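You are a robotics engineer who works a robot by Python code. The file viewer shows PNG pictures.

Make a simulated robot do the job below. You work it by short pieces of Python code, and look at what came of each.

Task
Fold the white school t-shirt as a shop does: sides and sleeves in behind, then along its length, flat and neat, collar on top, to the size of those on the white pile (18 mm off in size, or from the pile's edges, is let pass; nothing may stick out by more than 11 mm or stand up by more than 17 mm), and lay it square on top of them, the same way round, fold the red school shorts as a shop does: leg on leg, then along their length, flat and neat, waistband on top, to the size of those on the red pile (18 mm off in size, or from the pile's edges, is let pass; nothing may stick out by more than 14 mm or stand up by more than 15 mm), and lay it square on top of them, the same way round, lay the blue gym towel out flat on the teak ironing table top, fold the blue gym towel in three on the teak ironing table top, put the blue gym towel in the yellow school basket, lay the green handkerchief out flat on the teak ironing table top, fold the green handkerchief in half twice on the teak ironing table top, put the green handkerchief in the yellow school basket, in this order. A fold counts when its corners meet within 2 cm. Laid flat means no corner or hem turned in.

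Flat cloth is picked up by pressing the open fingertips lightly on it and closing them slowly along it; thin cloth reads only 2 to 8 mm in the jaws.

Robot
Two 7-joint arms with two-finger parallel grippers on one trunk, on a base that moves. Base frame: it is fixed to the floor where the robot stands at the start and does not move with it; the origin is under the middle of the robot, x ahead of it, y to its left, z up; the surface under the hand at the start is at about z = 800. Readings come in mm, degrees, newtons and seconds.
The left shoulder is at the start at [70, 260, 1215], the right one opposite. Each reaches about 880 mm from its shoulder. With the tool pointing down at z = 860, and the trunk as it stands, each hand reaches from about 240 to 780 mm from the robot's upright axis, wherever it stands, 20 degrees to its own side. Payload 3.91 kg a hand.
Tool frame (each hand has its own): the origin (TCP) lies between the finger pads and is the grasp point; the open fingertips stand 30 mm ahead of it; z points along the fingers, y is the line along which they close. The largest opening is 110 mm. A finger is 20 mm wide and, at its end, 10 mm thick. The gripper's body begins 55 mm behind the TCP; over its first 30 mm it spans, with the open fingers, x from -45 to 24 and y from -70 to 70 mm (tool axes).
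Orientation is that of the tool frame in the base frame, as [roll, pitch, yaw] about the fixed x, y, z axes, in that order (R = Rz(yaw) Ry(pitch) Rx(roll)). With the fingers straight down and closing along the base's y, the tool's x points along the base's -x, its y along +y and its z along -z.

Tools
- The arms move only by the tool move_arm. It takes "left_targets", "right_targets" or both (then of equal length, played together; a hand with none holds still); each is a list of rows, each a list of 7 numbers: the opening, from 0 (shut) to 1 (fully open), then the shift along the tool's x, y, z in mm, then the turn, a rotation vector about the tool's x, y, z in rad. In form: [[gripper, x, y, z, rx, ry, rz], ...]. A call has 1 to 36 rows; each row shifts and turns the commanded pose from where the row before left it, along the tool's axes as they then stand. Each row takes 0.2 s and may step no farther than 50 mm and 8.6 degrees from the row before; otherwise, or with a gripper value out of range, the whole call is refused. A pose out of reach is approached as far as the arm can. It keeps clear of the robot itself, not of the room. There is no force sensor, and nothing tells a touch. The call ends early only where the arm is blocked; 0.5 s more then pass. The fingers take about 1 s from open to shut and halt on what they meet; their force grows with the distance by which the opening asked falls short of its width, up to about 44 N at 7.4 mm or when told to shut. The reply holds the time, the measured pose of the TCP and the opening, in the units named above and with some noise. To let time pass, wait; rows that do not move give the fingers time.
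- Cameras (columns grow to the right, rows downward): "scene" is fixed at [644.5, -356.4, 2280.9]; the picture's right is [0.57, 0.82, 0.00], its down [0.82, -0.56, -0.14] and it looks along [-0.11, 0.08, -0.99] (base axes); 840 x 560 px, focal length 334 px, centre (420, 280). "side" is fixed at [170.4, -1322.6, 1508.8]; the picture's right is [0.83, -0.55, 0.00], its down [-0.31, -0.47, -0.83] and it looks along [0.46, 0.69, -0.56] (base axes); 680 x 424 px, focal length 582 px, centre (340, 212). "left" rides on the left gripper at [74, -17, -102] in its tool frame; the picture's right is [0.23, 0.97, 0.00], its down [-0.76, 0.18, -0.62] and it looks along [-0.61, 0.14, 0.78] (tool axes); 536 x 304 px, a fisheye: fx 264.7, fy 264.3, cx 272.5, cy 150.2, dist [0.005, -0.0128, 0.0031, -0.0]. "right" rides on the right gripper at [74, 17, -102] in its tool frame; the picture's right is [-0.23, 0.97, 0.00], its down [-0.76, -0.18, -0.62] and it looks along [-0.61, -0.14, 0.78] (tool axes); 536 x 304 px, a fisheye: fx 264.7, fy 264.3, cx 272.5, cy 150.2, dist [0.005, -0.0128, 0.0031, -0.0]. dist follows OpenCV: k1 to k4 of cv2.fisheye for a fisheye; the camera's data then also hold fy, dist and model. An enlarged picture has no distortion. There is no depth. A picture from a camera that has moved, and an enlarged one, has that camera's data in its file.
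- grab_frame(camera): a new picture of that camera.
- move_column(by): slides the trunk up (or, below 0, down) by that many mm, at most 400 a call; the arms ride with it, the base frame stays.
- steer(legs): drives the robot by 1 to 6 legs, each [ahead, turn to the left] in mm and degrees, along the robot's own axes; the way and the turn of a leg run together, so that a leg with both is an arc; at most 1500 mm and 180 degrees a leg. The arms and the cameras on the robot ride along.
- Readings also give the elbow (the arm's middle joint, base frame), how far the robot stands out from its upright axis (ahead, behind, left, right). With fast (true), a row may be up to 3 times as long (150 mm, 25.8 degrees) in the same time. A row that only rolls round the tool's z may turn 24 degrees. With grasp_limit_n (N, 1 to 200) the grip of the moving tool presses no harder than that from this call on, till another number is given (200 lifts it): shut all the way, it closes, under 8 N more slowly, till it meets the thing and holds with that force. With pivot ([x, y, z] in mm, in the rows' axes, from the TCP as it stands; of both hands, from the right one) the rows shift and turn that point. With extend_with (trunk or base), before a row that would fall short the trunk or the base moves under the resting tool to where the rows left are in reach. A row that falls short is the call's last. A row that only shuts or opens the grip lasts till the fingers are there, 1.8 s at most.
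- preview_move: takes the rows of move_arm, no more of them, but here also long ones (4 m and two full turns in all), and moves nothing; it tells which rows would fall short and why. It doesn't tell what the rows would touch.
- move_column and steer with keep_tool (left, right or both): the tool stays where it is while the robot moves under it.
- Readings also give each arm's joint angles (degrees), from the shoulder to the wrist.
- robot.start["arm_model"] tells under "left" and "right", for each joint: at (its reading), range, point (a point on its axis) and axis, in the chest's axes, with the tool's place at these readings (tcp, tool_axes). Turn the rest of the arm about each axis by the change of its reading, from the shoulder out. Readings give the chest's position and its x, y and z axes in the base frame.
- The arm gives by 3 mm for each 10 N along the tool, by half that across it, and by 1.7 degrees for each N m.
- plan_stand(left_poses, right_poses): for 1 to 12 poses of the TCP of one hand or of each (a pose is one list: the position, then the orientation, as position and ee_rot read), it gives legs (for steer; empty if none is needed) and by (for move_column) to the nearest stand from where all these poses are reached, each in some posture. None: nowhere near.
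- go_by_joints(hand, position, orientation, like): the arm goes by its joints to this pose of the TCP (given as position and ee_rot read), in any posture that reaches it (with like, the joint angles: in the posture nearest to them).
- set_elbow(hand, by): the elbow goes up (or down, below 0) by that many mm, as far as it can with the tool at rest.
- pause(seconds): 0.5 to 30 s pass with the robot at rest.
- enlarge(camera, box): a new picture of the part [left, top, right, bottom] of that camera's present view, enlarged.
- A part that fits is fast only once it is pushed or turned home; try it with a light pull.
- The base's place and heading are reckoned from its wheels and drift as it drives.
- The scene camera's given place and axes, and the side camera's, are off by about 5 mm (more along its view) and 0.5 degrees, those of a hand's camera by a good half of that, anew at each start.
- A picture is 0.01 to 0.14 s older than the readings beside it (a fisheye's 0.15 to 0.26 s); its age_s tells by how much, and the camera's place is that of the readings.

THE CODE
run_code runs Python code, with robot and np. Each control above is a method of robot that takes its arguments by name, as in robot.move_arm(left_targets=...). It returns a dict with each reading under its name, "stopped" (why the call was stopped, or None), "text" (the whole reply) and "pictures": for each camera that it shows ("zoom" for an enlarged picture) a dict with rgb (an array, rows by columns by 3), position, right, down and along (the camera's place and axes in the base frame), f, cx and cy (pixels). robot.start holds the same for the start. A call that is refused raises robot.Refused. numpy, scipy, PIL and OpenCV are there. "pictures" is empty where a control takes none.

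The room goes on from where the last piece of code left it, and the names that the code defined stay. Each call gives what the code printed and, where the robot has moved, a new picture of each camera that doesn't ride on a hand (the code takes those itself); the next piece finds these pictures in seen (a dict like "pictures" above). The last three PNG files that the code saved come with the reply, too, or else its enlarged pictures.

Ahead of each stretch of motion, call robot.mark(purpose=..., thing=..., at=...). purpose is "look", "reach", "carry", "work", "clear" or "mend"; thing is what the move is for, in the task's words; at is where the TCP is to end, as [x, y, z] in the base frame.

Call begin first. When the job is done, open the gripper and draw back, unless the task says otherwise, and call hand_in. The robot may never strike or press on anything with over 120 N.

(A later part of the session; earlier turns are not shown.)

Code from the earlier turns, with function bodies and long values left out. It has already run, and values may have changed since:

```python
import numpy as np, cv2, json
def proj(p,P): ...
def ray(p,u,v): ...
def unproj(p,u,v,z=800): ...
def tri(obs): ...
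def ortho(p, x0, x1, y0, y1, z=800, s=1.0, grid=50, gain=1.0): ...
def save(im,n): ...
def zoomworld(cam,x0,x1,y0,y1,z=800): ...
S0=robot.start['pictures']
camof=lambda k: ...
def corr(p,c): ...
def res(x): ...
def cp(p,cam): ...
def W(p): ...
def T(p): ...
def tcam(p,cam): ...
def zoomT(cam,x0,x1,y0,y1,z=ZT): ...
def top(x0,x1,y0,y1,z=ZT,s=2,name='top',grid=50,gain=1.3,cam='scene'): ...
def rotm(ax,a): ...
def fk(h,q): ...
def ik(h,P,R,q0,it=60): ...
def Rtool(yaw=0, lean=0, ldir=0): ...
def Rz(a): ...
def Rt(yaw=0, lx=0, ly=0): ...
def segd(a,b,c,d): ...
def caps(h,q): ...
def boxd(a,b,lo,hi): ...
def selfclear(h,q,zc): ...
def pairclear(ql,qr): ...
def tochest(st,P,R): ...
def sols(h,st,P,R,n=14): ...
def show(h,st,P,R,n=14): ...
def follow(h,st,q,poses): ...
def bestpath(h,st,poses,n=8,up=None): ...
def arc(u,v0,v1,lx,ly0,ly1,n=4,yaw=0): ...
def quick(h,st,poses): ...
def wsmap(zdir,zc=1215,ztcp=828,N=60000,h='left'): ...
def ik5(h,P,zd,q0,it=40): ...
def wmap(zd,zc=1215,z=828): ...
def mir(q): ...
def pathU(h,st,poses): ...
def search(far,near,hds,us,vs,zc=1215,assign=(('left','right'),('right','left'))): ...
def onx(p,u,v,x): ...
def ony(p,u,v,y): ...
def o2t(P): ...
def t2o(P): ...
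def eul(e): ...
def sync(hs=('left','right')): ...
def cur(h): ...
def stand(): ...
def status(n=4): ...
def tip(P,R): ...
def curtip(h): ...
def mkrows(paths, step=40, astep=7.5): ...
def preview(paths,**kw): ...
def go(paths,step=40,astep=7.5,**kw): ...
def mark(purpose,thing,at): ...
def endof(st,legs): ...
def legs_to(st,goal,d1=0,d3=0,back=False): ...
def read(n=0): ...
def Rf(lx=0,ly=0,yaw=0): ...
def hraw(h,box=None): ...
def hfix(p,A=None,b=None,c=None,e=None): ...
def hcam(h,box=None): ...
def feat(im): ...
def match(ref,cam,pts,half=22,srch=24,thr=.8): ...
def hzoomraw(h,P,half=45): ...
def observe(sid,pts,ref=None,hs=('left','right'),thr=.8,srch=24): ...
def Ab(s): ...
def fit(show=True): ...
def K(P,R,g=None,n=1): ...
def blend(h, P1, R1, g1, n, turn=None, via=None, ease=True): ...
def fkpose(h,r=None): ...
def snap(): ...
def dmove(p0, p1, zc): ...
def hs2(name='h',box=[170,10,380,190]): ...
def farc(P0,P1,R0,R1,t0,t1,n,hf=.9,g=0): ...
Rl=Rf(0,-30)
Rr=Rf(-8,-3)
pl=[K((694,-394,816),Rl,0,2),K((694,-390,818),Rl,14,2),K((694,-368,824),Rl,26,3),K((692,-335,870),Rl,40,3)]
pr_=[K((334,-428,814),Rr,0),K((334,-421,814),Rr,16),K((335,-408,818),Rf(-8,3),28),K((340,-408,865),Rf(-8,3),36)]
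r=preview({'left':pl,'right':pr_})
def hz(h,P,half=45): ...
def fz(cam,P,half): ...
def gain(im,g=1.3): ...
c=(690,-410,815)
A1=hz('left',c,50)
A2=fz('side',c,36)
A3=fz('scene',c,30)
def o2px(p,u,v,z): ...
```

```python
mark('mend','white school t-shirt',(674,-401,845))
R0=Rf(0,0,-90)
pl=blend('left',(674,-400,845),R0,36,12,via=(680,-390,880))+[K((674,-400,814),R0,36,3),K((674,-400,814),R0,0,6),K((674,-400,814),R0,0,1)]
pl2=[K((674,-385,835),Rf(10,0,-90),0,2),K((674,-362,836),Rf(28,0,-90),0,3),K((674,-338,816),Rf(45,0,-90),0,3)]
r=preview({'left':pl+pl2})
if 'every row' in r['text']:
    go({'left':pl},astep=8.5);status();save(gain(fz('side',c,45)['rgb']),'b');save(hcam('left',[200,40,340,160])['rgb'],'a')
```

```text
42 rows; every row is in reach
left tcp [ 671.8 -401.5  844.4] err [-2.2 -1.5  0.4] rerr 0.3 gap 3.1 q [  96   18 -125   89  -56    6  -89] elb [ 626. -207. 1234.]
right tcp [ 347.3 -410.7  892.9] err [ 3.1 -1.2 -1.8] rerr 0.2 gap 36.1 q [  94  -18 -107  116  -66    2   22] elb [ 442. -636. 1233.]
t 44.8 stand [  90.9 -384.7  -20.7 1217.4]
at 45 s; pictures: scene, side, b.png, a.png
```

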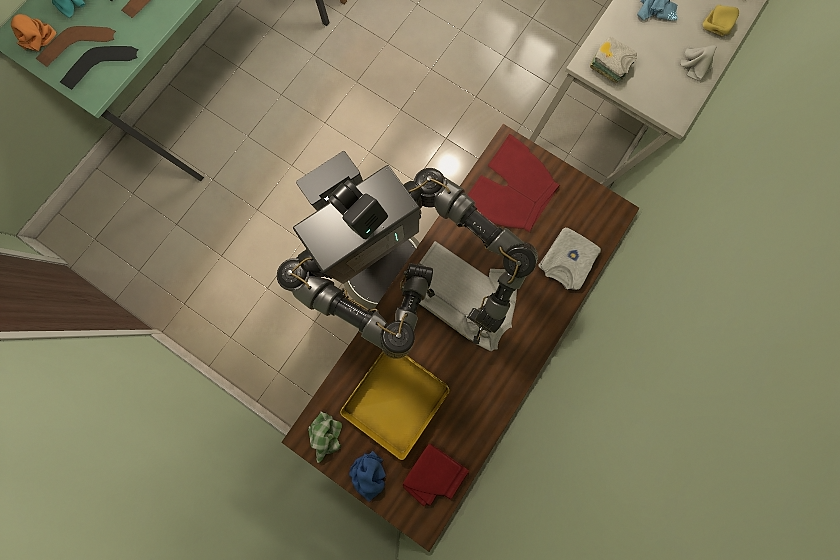

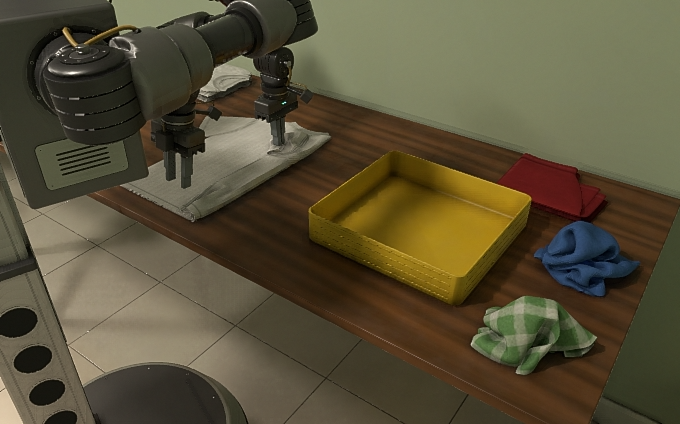

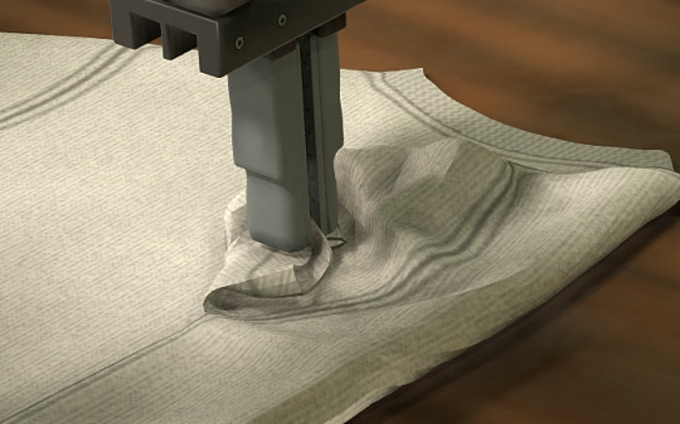

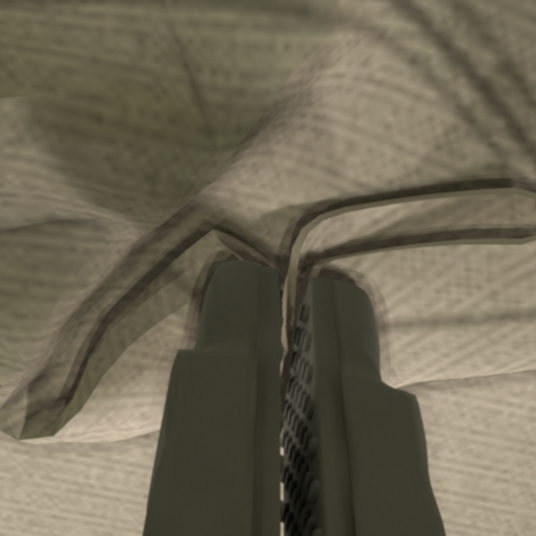

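```python
mark('mend','white school t-shirt',(674,-316,838))
go({'left':pl2});status()
def look(c,half=60,reg=(280,860,-560,-80),z=805,s=1.4,hands=()):
    save(gain(fz('side',c,half)['rgb']),'b');p=zoomT('scene',*reg);save(ortho(p,*reg,z,s,50 if s<2.5 else 20,1.3),'c')
    if hands: save(np.hstack([gain(hcam(h,[130,0,410,200])['rgb'],1.15) for h in hands]),'a')
look((690,-380,815),55,hands=['left'])
```

```text
left tcp [ 672.5 -318.8  838.4] err [-1.5 -2.   1.2] rerr 0.4 gap 3.1 q [  81   56 -118  100  -16   11 -118] elb [ 567.   33. 1165.]
right tcp [ 347.3 -410.7  893. ] err [ 3.1 -1.2 -1.7] rerr 0.2 gap 36.1 q [  94  -18 -107  116  -66    2   22] elb [ 442. -636. 1233.]
t 46.9 stand [  90.8 -384.7  -20.7 1217.4]
at 47 s; pictures: scene, side, b.png, c.png, a.png
```

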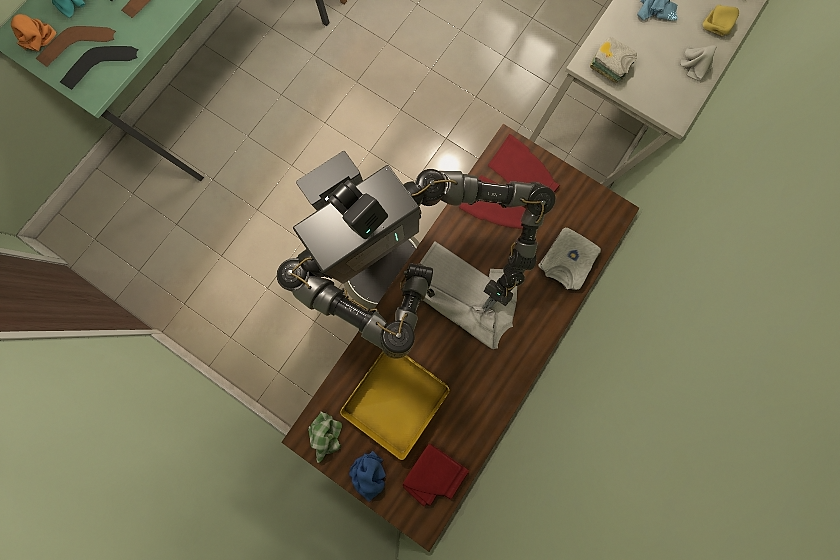

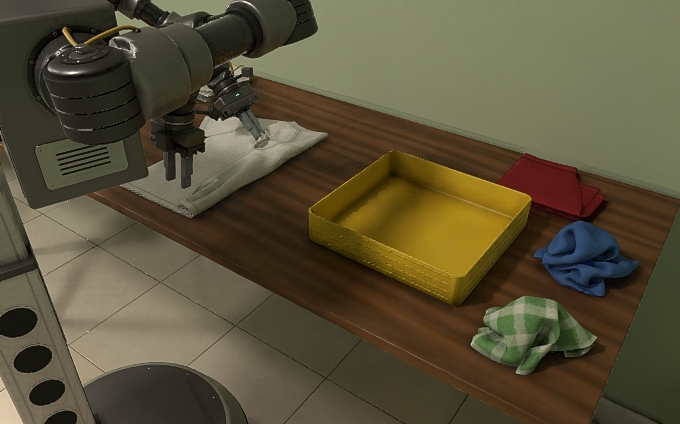

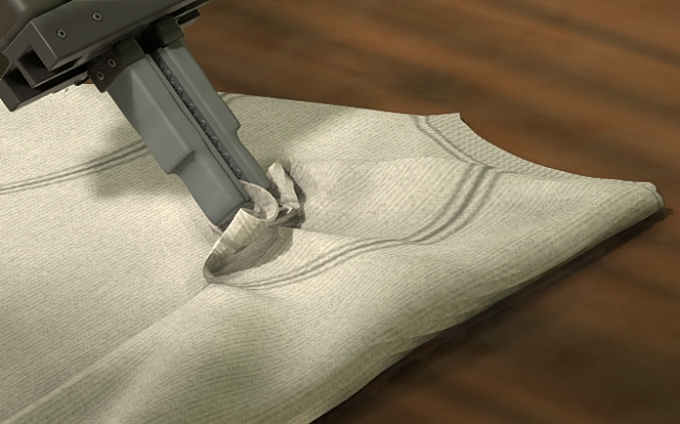

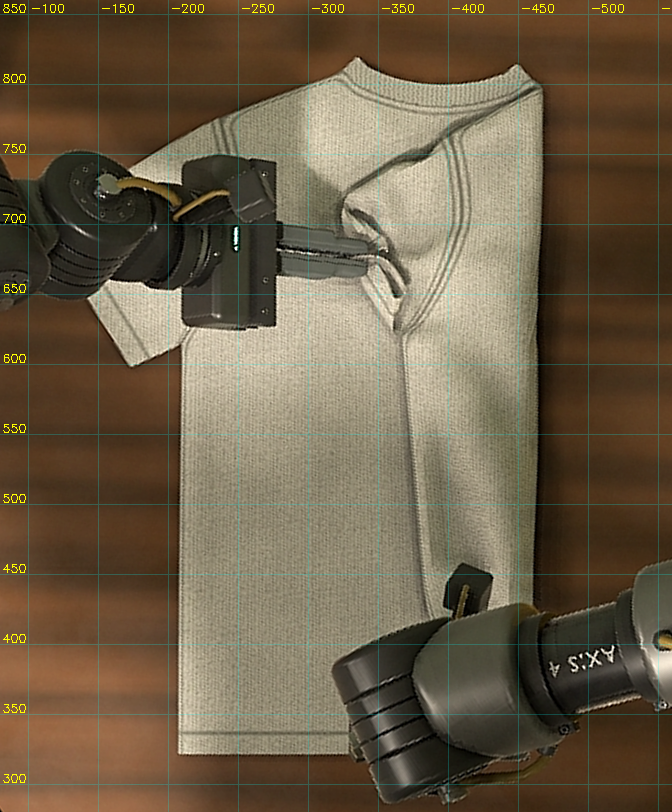

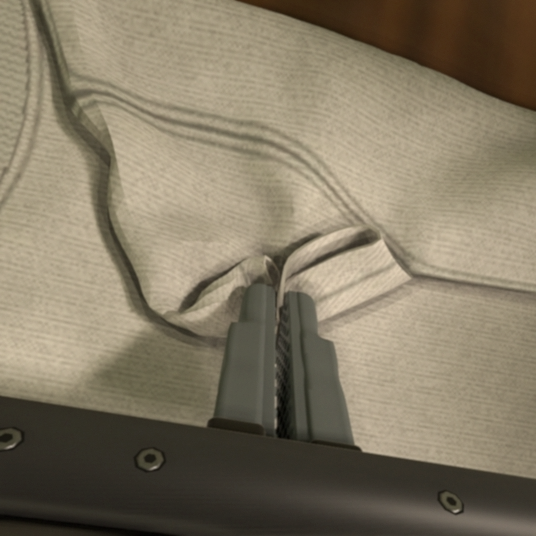

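```python
a=hcam('right',[150,0,400,170]);b=fz('side',(420,-440,810),60)
save(gain(a['rgb']),'a');save(gain(b['rgb']),'b');save(ortho(a,290,500,-520,-340,808,4,20,1.4),'c')
```

```text
at 47 s; pictures: a.png, b.png, c.png
```

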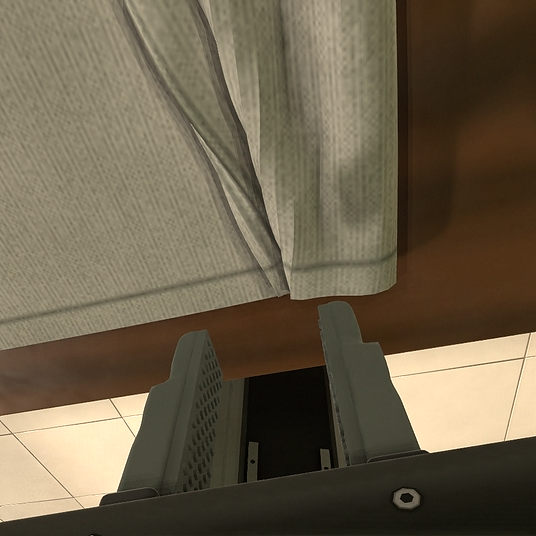

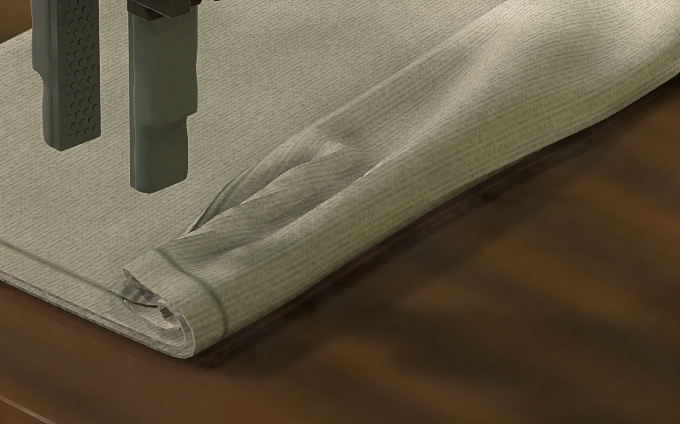

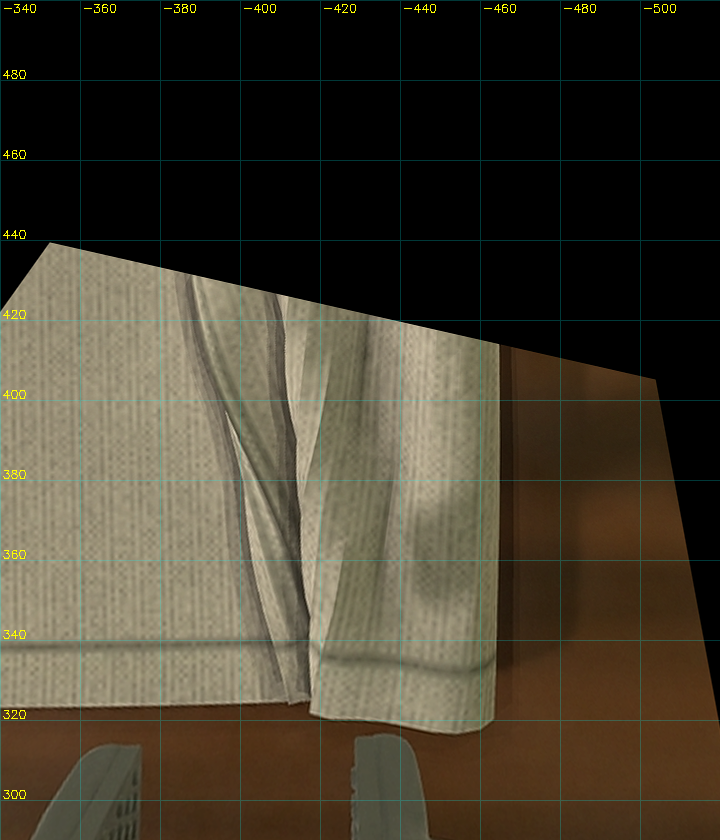

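```python
mark('mend','white school t-shirt',(676,-620,850))
pl=[K((674,-400,872),Rf(35,0,-90),0,3),K((675,-465,935),Rf(25,0,-90),0,3),K((676,-535,900),Rf(18,0,-90),0,3),K((676,-600,845),Rf(12,0,-90),0,3),K((677,-634,820),Rf(10,0,-90),0,3)]
pr_=[K((338,-440,872),Rf(-6,2),38),K((336,-480,876),Rf(-4,0),40),K((335,-510,872),Rf(-2,0),40),K((334,-530,866),Rf(0,0),40),K((334,-545,860),Rf(0,0),40)]
r=preview({'left':pl,'right':pr_})
if 'every row' in r['text']:
    go({'left':pl,'right':pr_});status()
    look((520,-500,810),130,reg=(280,860,-700,-80),hands=['left','right'])
```

```text
15 rows; every row is in reach
left tcp [ 675.1 -631.2  849.4] err [-1.9 -2.4 -0.1] rerr 0.2 gap 3.1 q [  90  -11 -125   47  -52   23  -91] elb [ 558. -386. 1194.]
right tcp [ 335.  -545.5  887.4] err [ 1.  -0.5 -2.6] rerr 0.2 gap 39.9 q [  96   -3 -114  137  -69  -13   26] elb [ 431. -739. 1241.]
t 50.4 stand [  90.3 -385.   -20.7 1215.4]
at 50 s; pictures: scene, side, b.png, c.png, a.png
```

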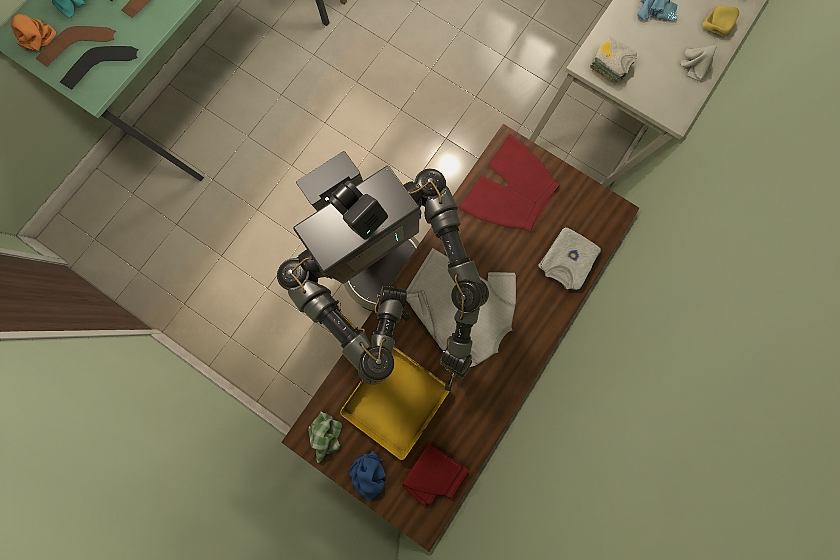

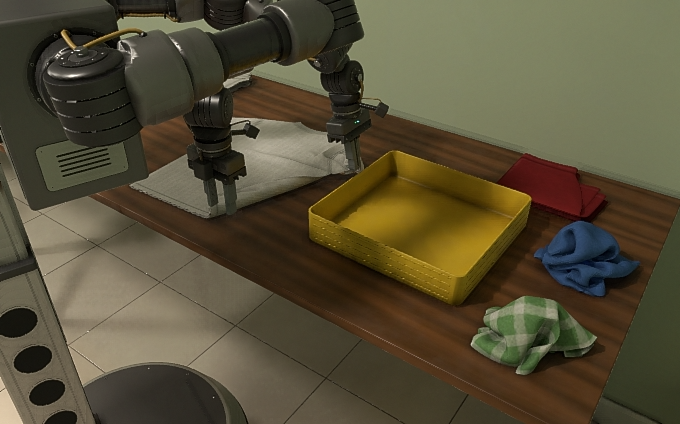

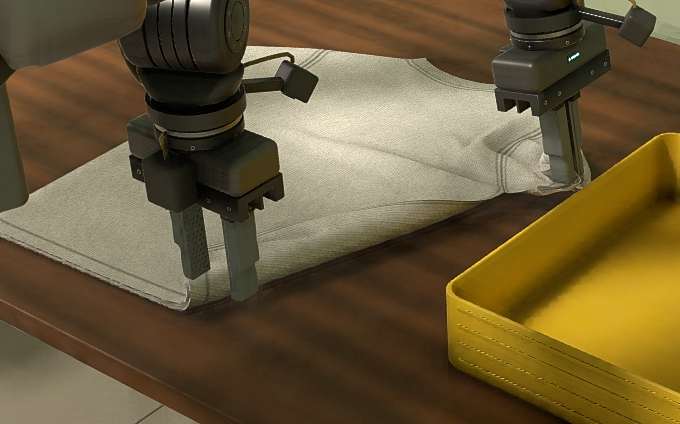

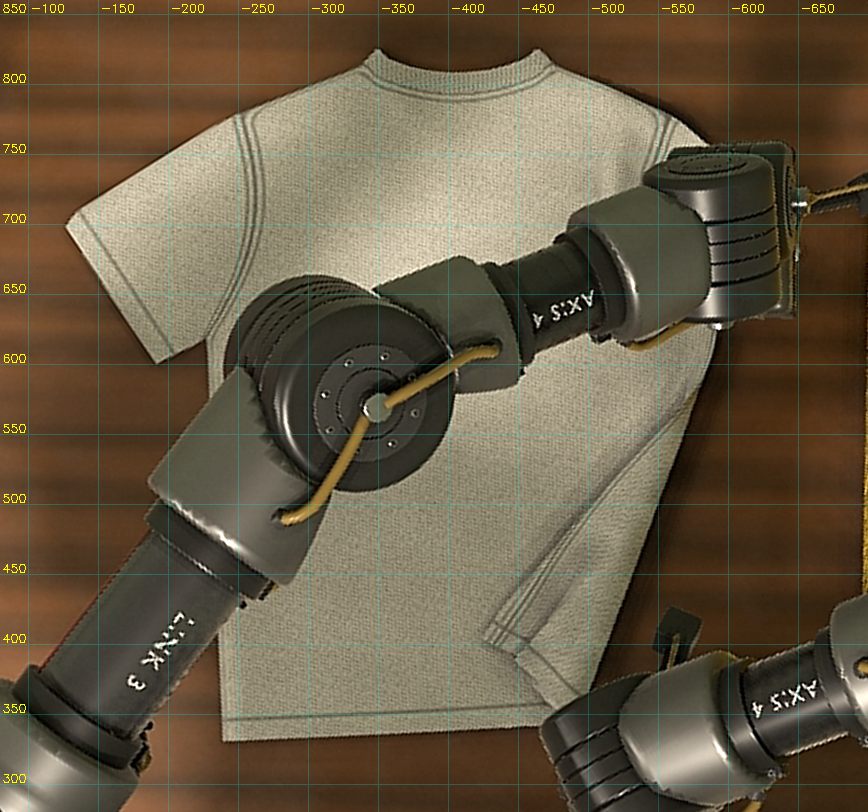

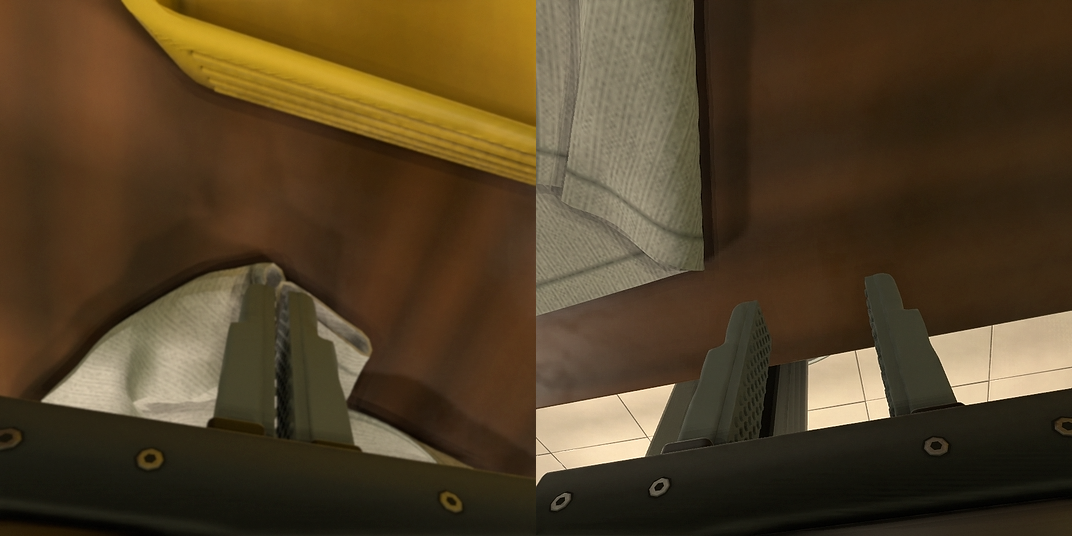

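```python
c=(395,-460,810)
A1=hz('right',c,70);A2=fz('side',c,60);A3=fz('scene',c,32)
save(gain(A1['rgb']),'a');save(ortho(A1,320,520,-560,-380,808,4,20,1.5),'b');save(ortho(A3,320,520,-560,-380,808,4,20,1.3),'c')
```

```text
at 50 s; pictures: a.png, b.png, c.png
```

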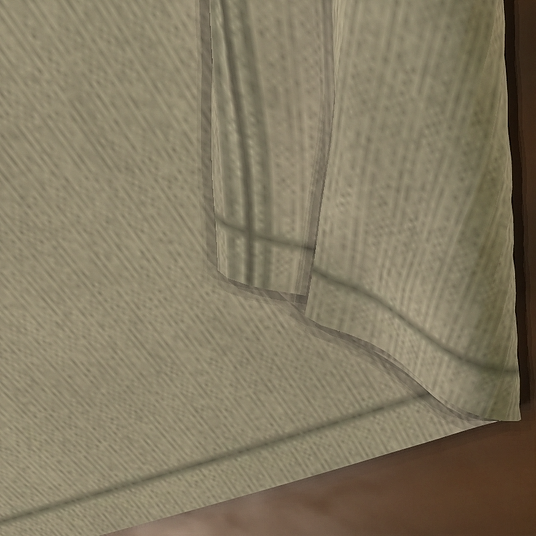

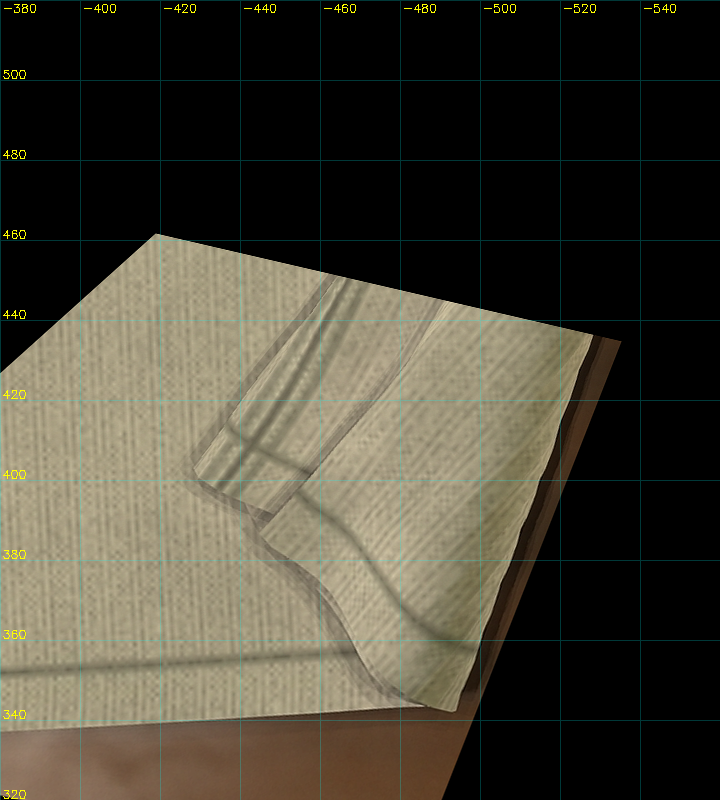

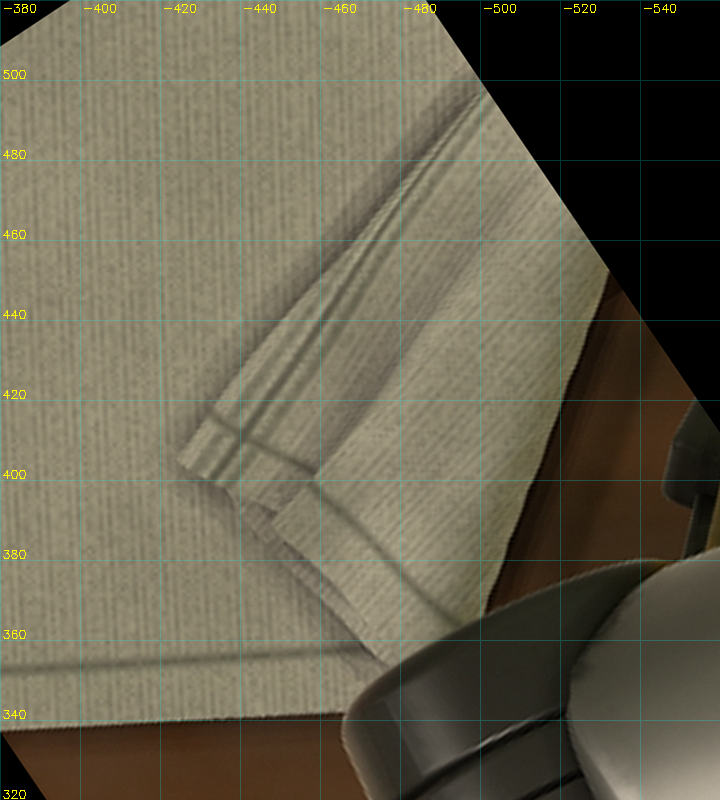

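```python
sd=np.array([np.cos(np.radians(-38)),np.sin(np.radians(-38)),0]);nd=np.array([sd[1],-sd[0],0])   # along the seam, and into the flap
c0=np.array([403,-426,0.])+sd*(4+18)+nd*9
Rr=Rf(0,0,52);print(c0,Rr[:,1])
at=lambda c,z:(c[0],c[1],z)
mark('mend','white school t-shirt',at(c0,836))
pr_=blend('right',at(c0,828),Rr,36,8,via=(390,-470,865))+[K(at(c0,807),Rr,36,3)]
r=preview({'right':pr_})
if 'every row' in r['text']:
    go({'right':pr_});status();a=hcam('right',[190,20,360,170]);
    c1=c0+sd*16
    go({'right':[K(at(c1,807),Rr,3,8),K(at(c1,807),Rr,0,2)]});status();b=hcam('right',[190,20,360,170])
    save(gain(np.hstack([a['rgb'],b['rgb']])),'a');save(gain(fz('side',(410,-450,810),50)['rgb']),'b')
```

```text
[ 414.8  -446.64    0.  ] [ 0.79 -0.62  0.  ]
11 rows; every row is in reach
left tcp [ 674.5 -630.6  851.2] err [-2.5 -1.8  1.7] rerr 0.2 gap 3.1 q [  90  -11 -124   48  -52   23  -91] elb [ 556. -387. 1193.]
right tcp [ 416.9 -446.2  836.4] err [ 2.1  0.5 -0.6] rerr 0.2 gap 36.1 q [  92  -17 -116  107  -64   -6  -40] elb [ 446. -651. 1211.]
t 53.3 stand [  91.3 -384.1  -20.7 1208.3]
left tcp [ 674.4 -630.6  851. ] err [-2.6 -1.8  1.5] rerr 0.2 gap 3.1 q [  90  -11 -124   48  -52   23  -91] elb [ 556. -387. 1193.]
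right tcp [ 428.7 -455.7  835.3] err [ 1.3  0.8 -1.7] rerr 0.1 gap 3.5 q [  92  -15 -117  106  -63   -5  -43] elb [ 445. -662. 1209.]
t 55.7 stand [  91.3 -384.1  -20.7 1208.3]
at 56 s; pictures: scene, side, a.png, b.png
```

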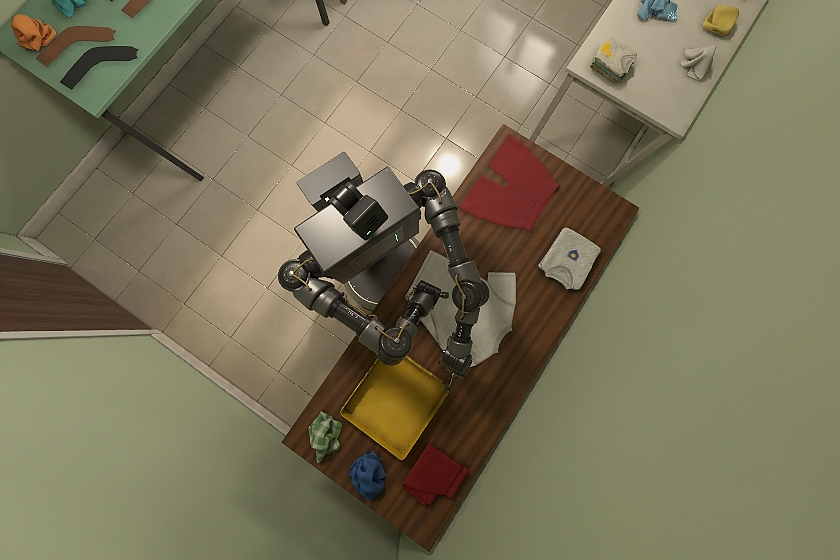

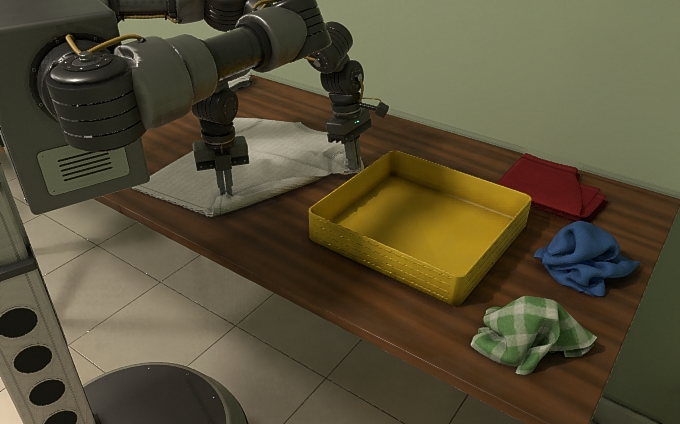

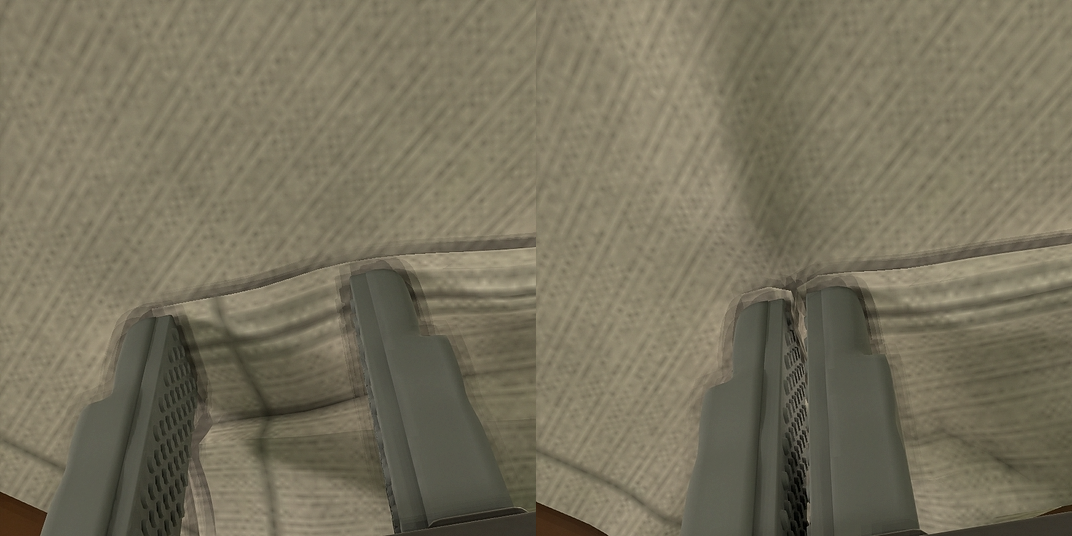

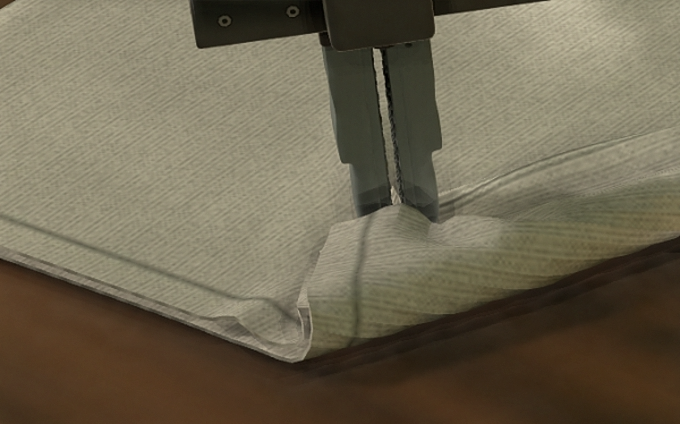

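```python
mark('mend','white school t-shirt',(678,-520,935))
pl=[K((677,-608,838),Rf(14,0,-90),0,3),K((677,-575,864),Rf(20,0,-90),0,3),K((678,-540,890),Rf(28,0,-90),0,3)]
pr_=[K((415,-478,842),Rf(0,0,62),0),K((392,-518,868),Rf(0,0,80),0),K((383,-538,862),Rf(0,0,92),0)]
r=preview({'left':pl,'right':pr_})
if 'every row' in r['text']:
    go({'left':pl,'right':pr_});status()
    look((520,-500,830),130,reg=(280,860,-700,-80),hands=['left','right'])
```

```text
9 rows; every row is in reach
left tcp [ 676.2 -528.3  917.6] err [-1.8 -2.4  1.1] rerr 0.2 gap 3.1 q [  95   22 -113   90  -41    5  -89] elb [ 627. -185. 1236.]
right tcp [ 384.9 -537.4  889.8] err [ 1.9  0.6 -2.2] rerr 0.3 gap 3.5 q [ 100   -3 -117  127  -62   -7  -77] elb [ 431. -739. 1269.]
t 58.1 stand [  90.4 -385.8  -20.7 1216.1]
at 58 s; pictures: scene, side, b.png, c.png, a.png
```

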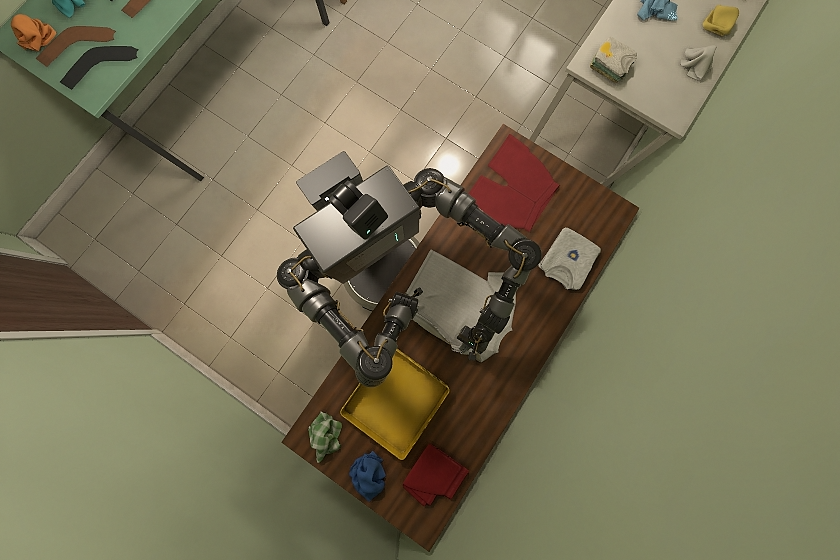

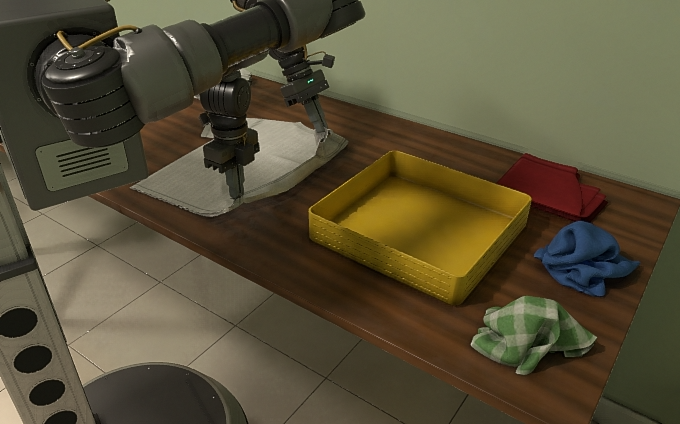

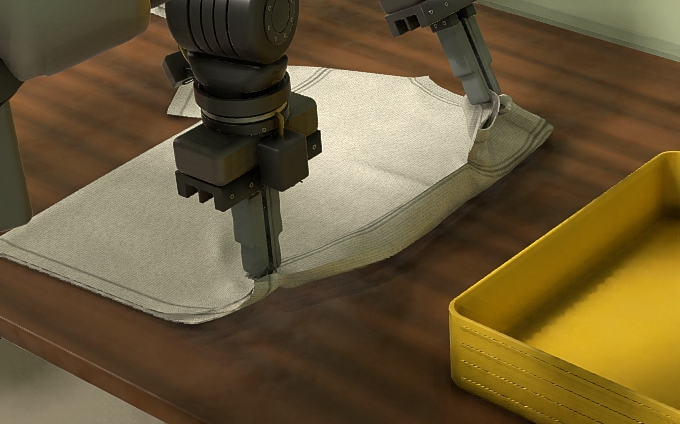

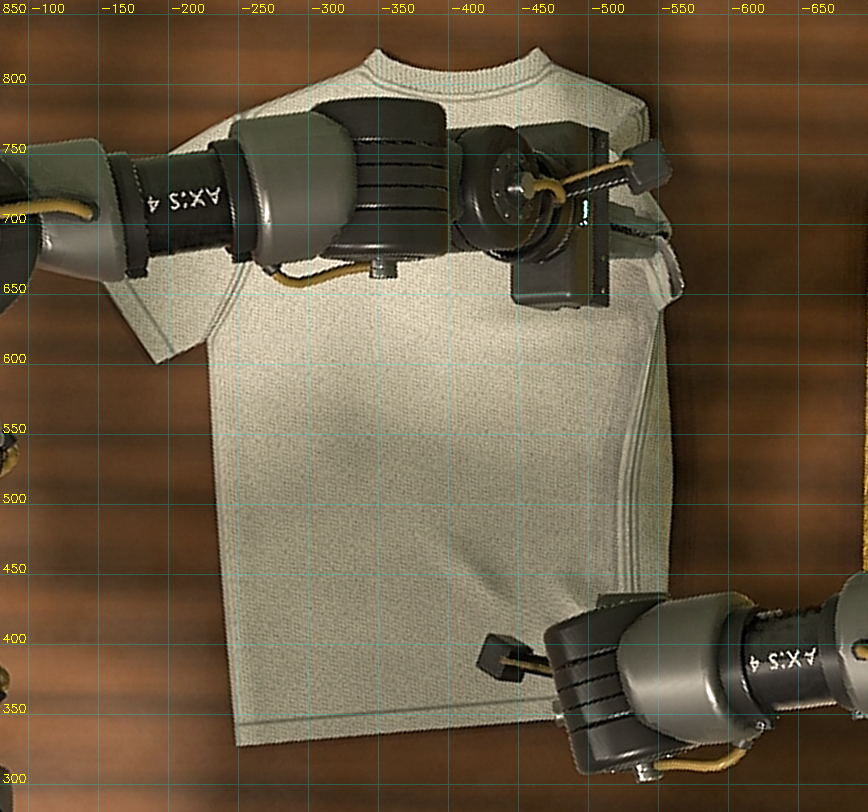

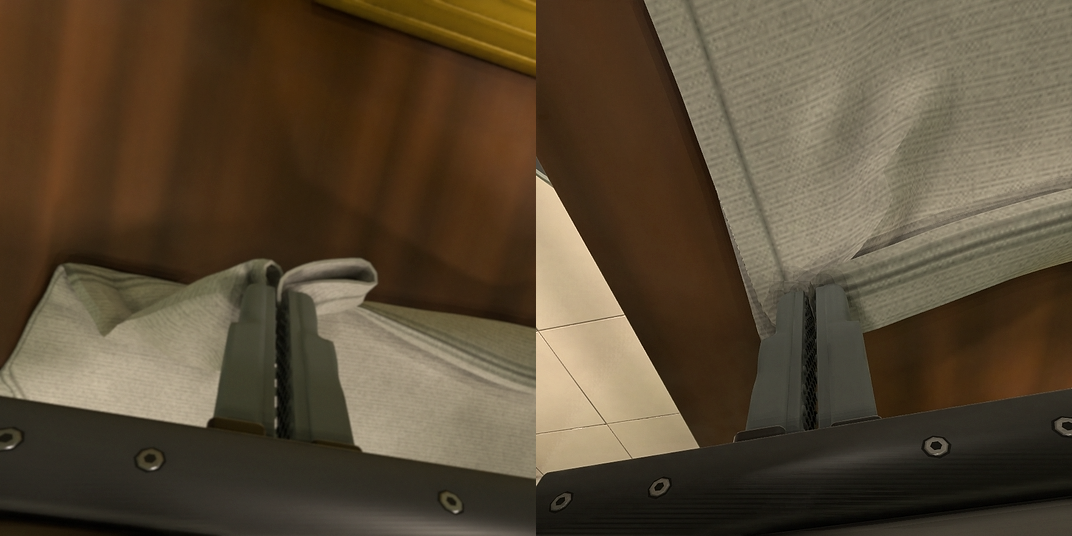

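```python
mark('work','white school t-shirt',(676,-385,833))
pl=[K((678,-508,905),Rf(38,0,-90),0,2),K((677,-470,875),Rf(50,0,-88),0,3),K((676,-436,845),Rf(60,0,-87),0,3),K((676,-414,823),Rf(66,0,-87),0,3)]
pr_=[K((384,-520,866),Rf(0,0,93),0),K((385,-495,850),Rf(0,0,93),0),K((385,-472,830),Rf(0,0,93),0),K((385,-456,815),Rf(0,0,93),0)]
r=preview({'left':pl,'right':pr_})
if 'every row' in r['text']:
    go({'left':pl,'right':pr_});status()
    look((540,-470,820),110,reg=(280,860,-700,-80),hands=['left','right'])
```

```text
11 rows; every row is in reach
left tcp [ 672.6 -388.2  835.4] err [-2.  -1.5  0.2] rerr 0.3 gap 3.1 q [  65   51 -110   94    6   16 -118] elb [ 563.   10. 1101.]
right tcp [ 386.4 -457.3  843.6] err [ 1.4 -1.3 -1.4] rerr 0.1 gap 3.5 q [  91  -15 -116  114  -65   -9  -76] elb [ 443. -659. 1210.]
t 61.3 stand [  91.5 -384.3  -20.7 1216. ]
at 61 s; pictures: scene, side, b.png, c.png, a.png
```

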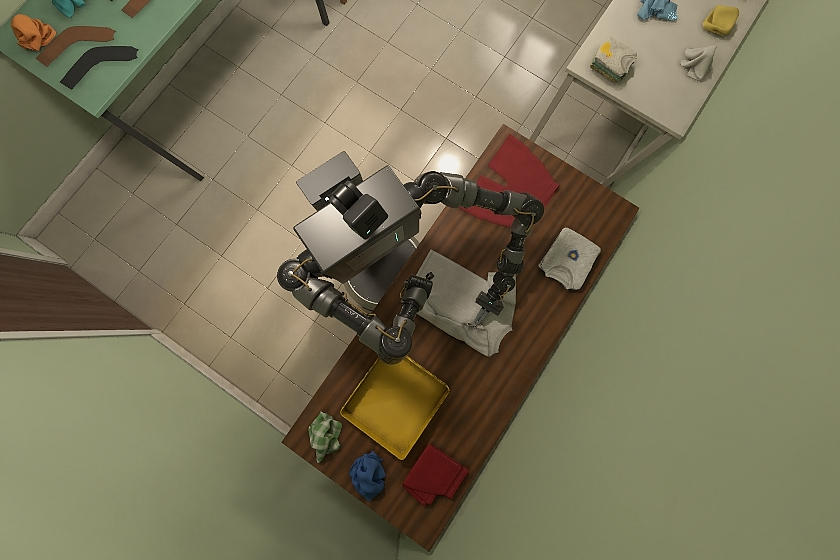

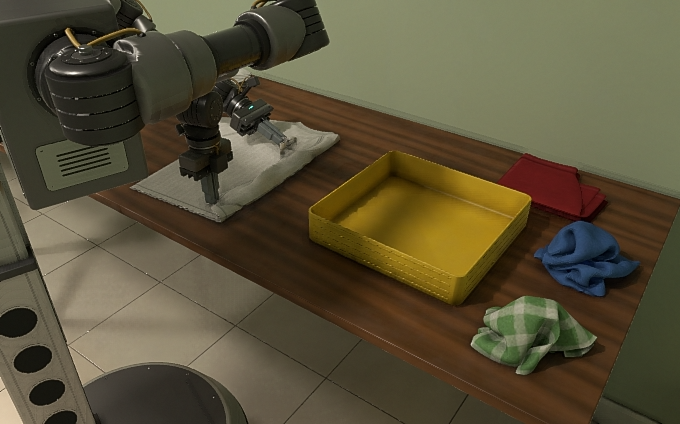

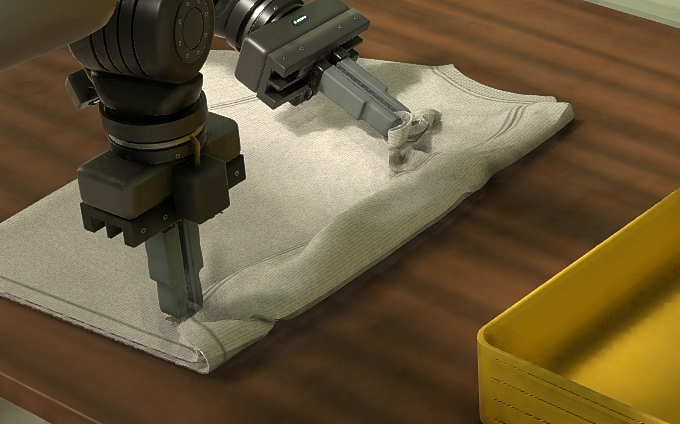

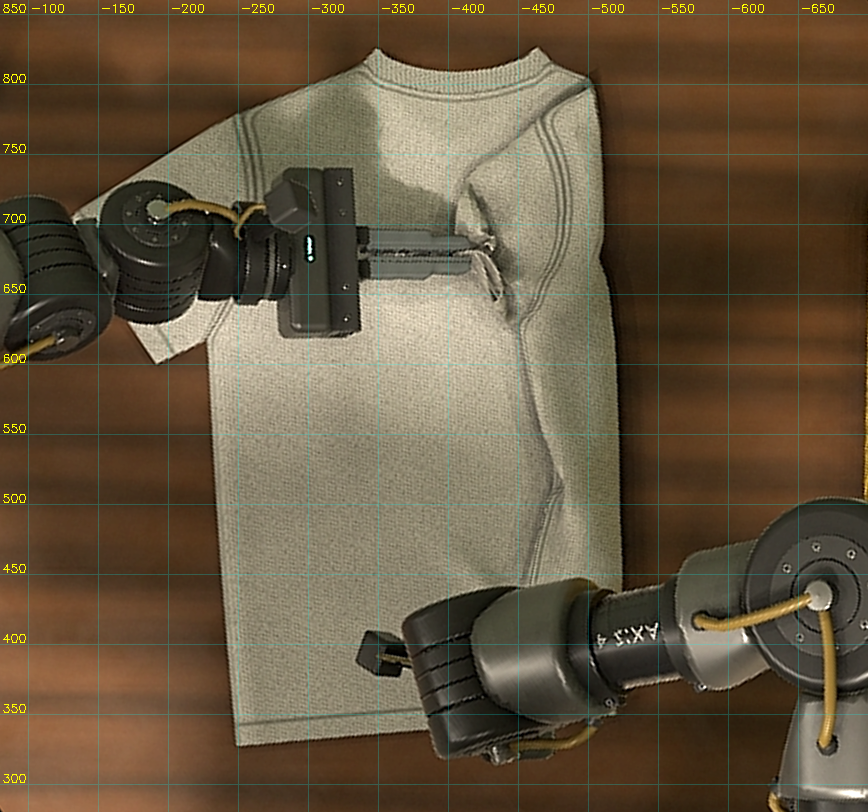

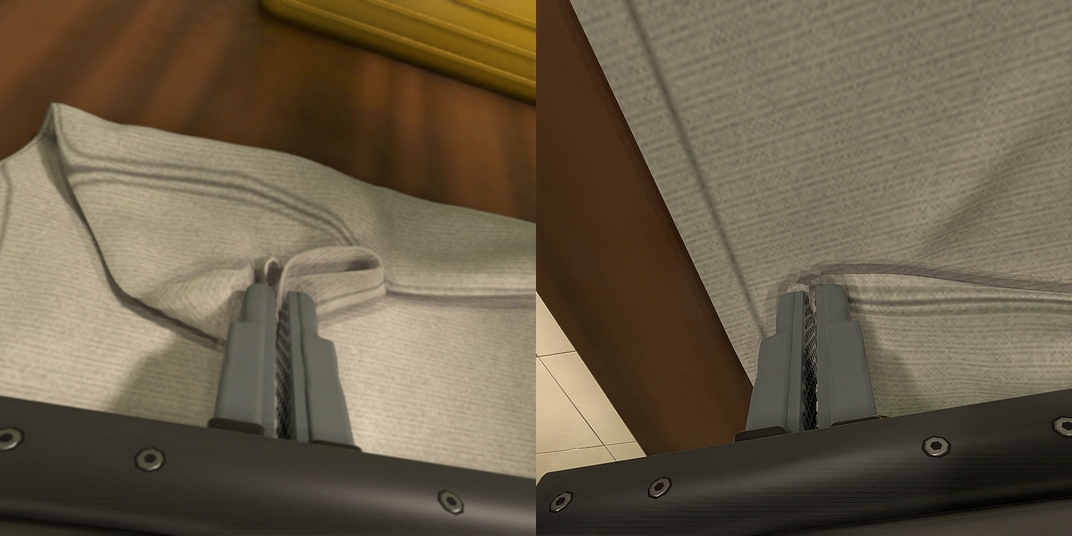

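```python
mark('clear','white school t-shirt',(676,-320,860))
Rl=Rf(66,0,-87);Rr=Rf(0,0,93)
pl=[K((677,-408,821),Rl,0,3),K((677,-406,820),Rl,7,2),K((678,-386,819),Rl,8,3),K((679,-362,821),Rl,14,3),K((680,-345,850),Rf(55,0,-87),30,3)]
pr_=[K((373,-452,812),Rr,0),K((372,-452,809),Rr,4),K((364,-452,809),Rr,20),K((356,-453,809),Rr,36),K((352,-453,850),Rr,40)]
r=preview({'left':pl,'right':pr_})
if 'every row' in r['text']:
    go({'left':pl,'right':pr_});status()
    look((540,-470,820),110,reg=(280,860,-700,-80),hands=['left','right'])
```

```text
14 rows; every row is in reach
left tcp [ 678.  -322.5  869. ] err [-0.7 -2.   1.8] rerr 0.3 gap 29.6 q [  76   60 -112  102   -9   14 -117] elb [ 550.   60. 1155.]
right tcp [ 354.4 -453.9  878.3] err [ 2.4 -0.9 -1.7] rerr 0.1 gap 43.1 q [  95  -17 -111  123  -68   -8  -66] elb [ 442. -649. 1236.]
t 65.0 stand [  92.  -384.   -20.7 1216. ]
at 65 s; pictures: scene, side, b.png, c.png, a.png
```

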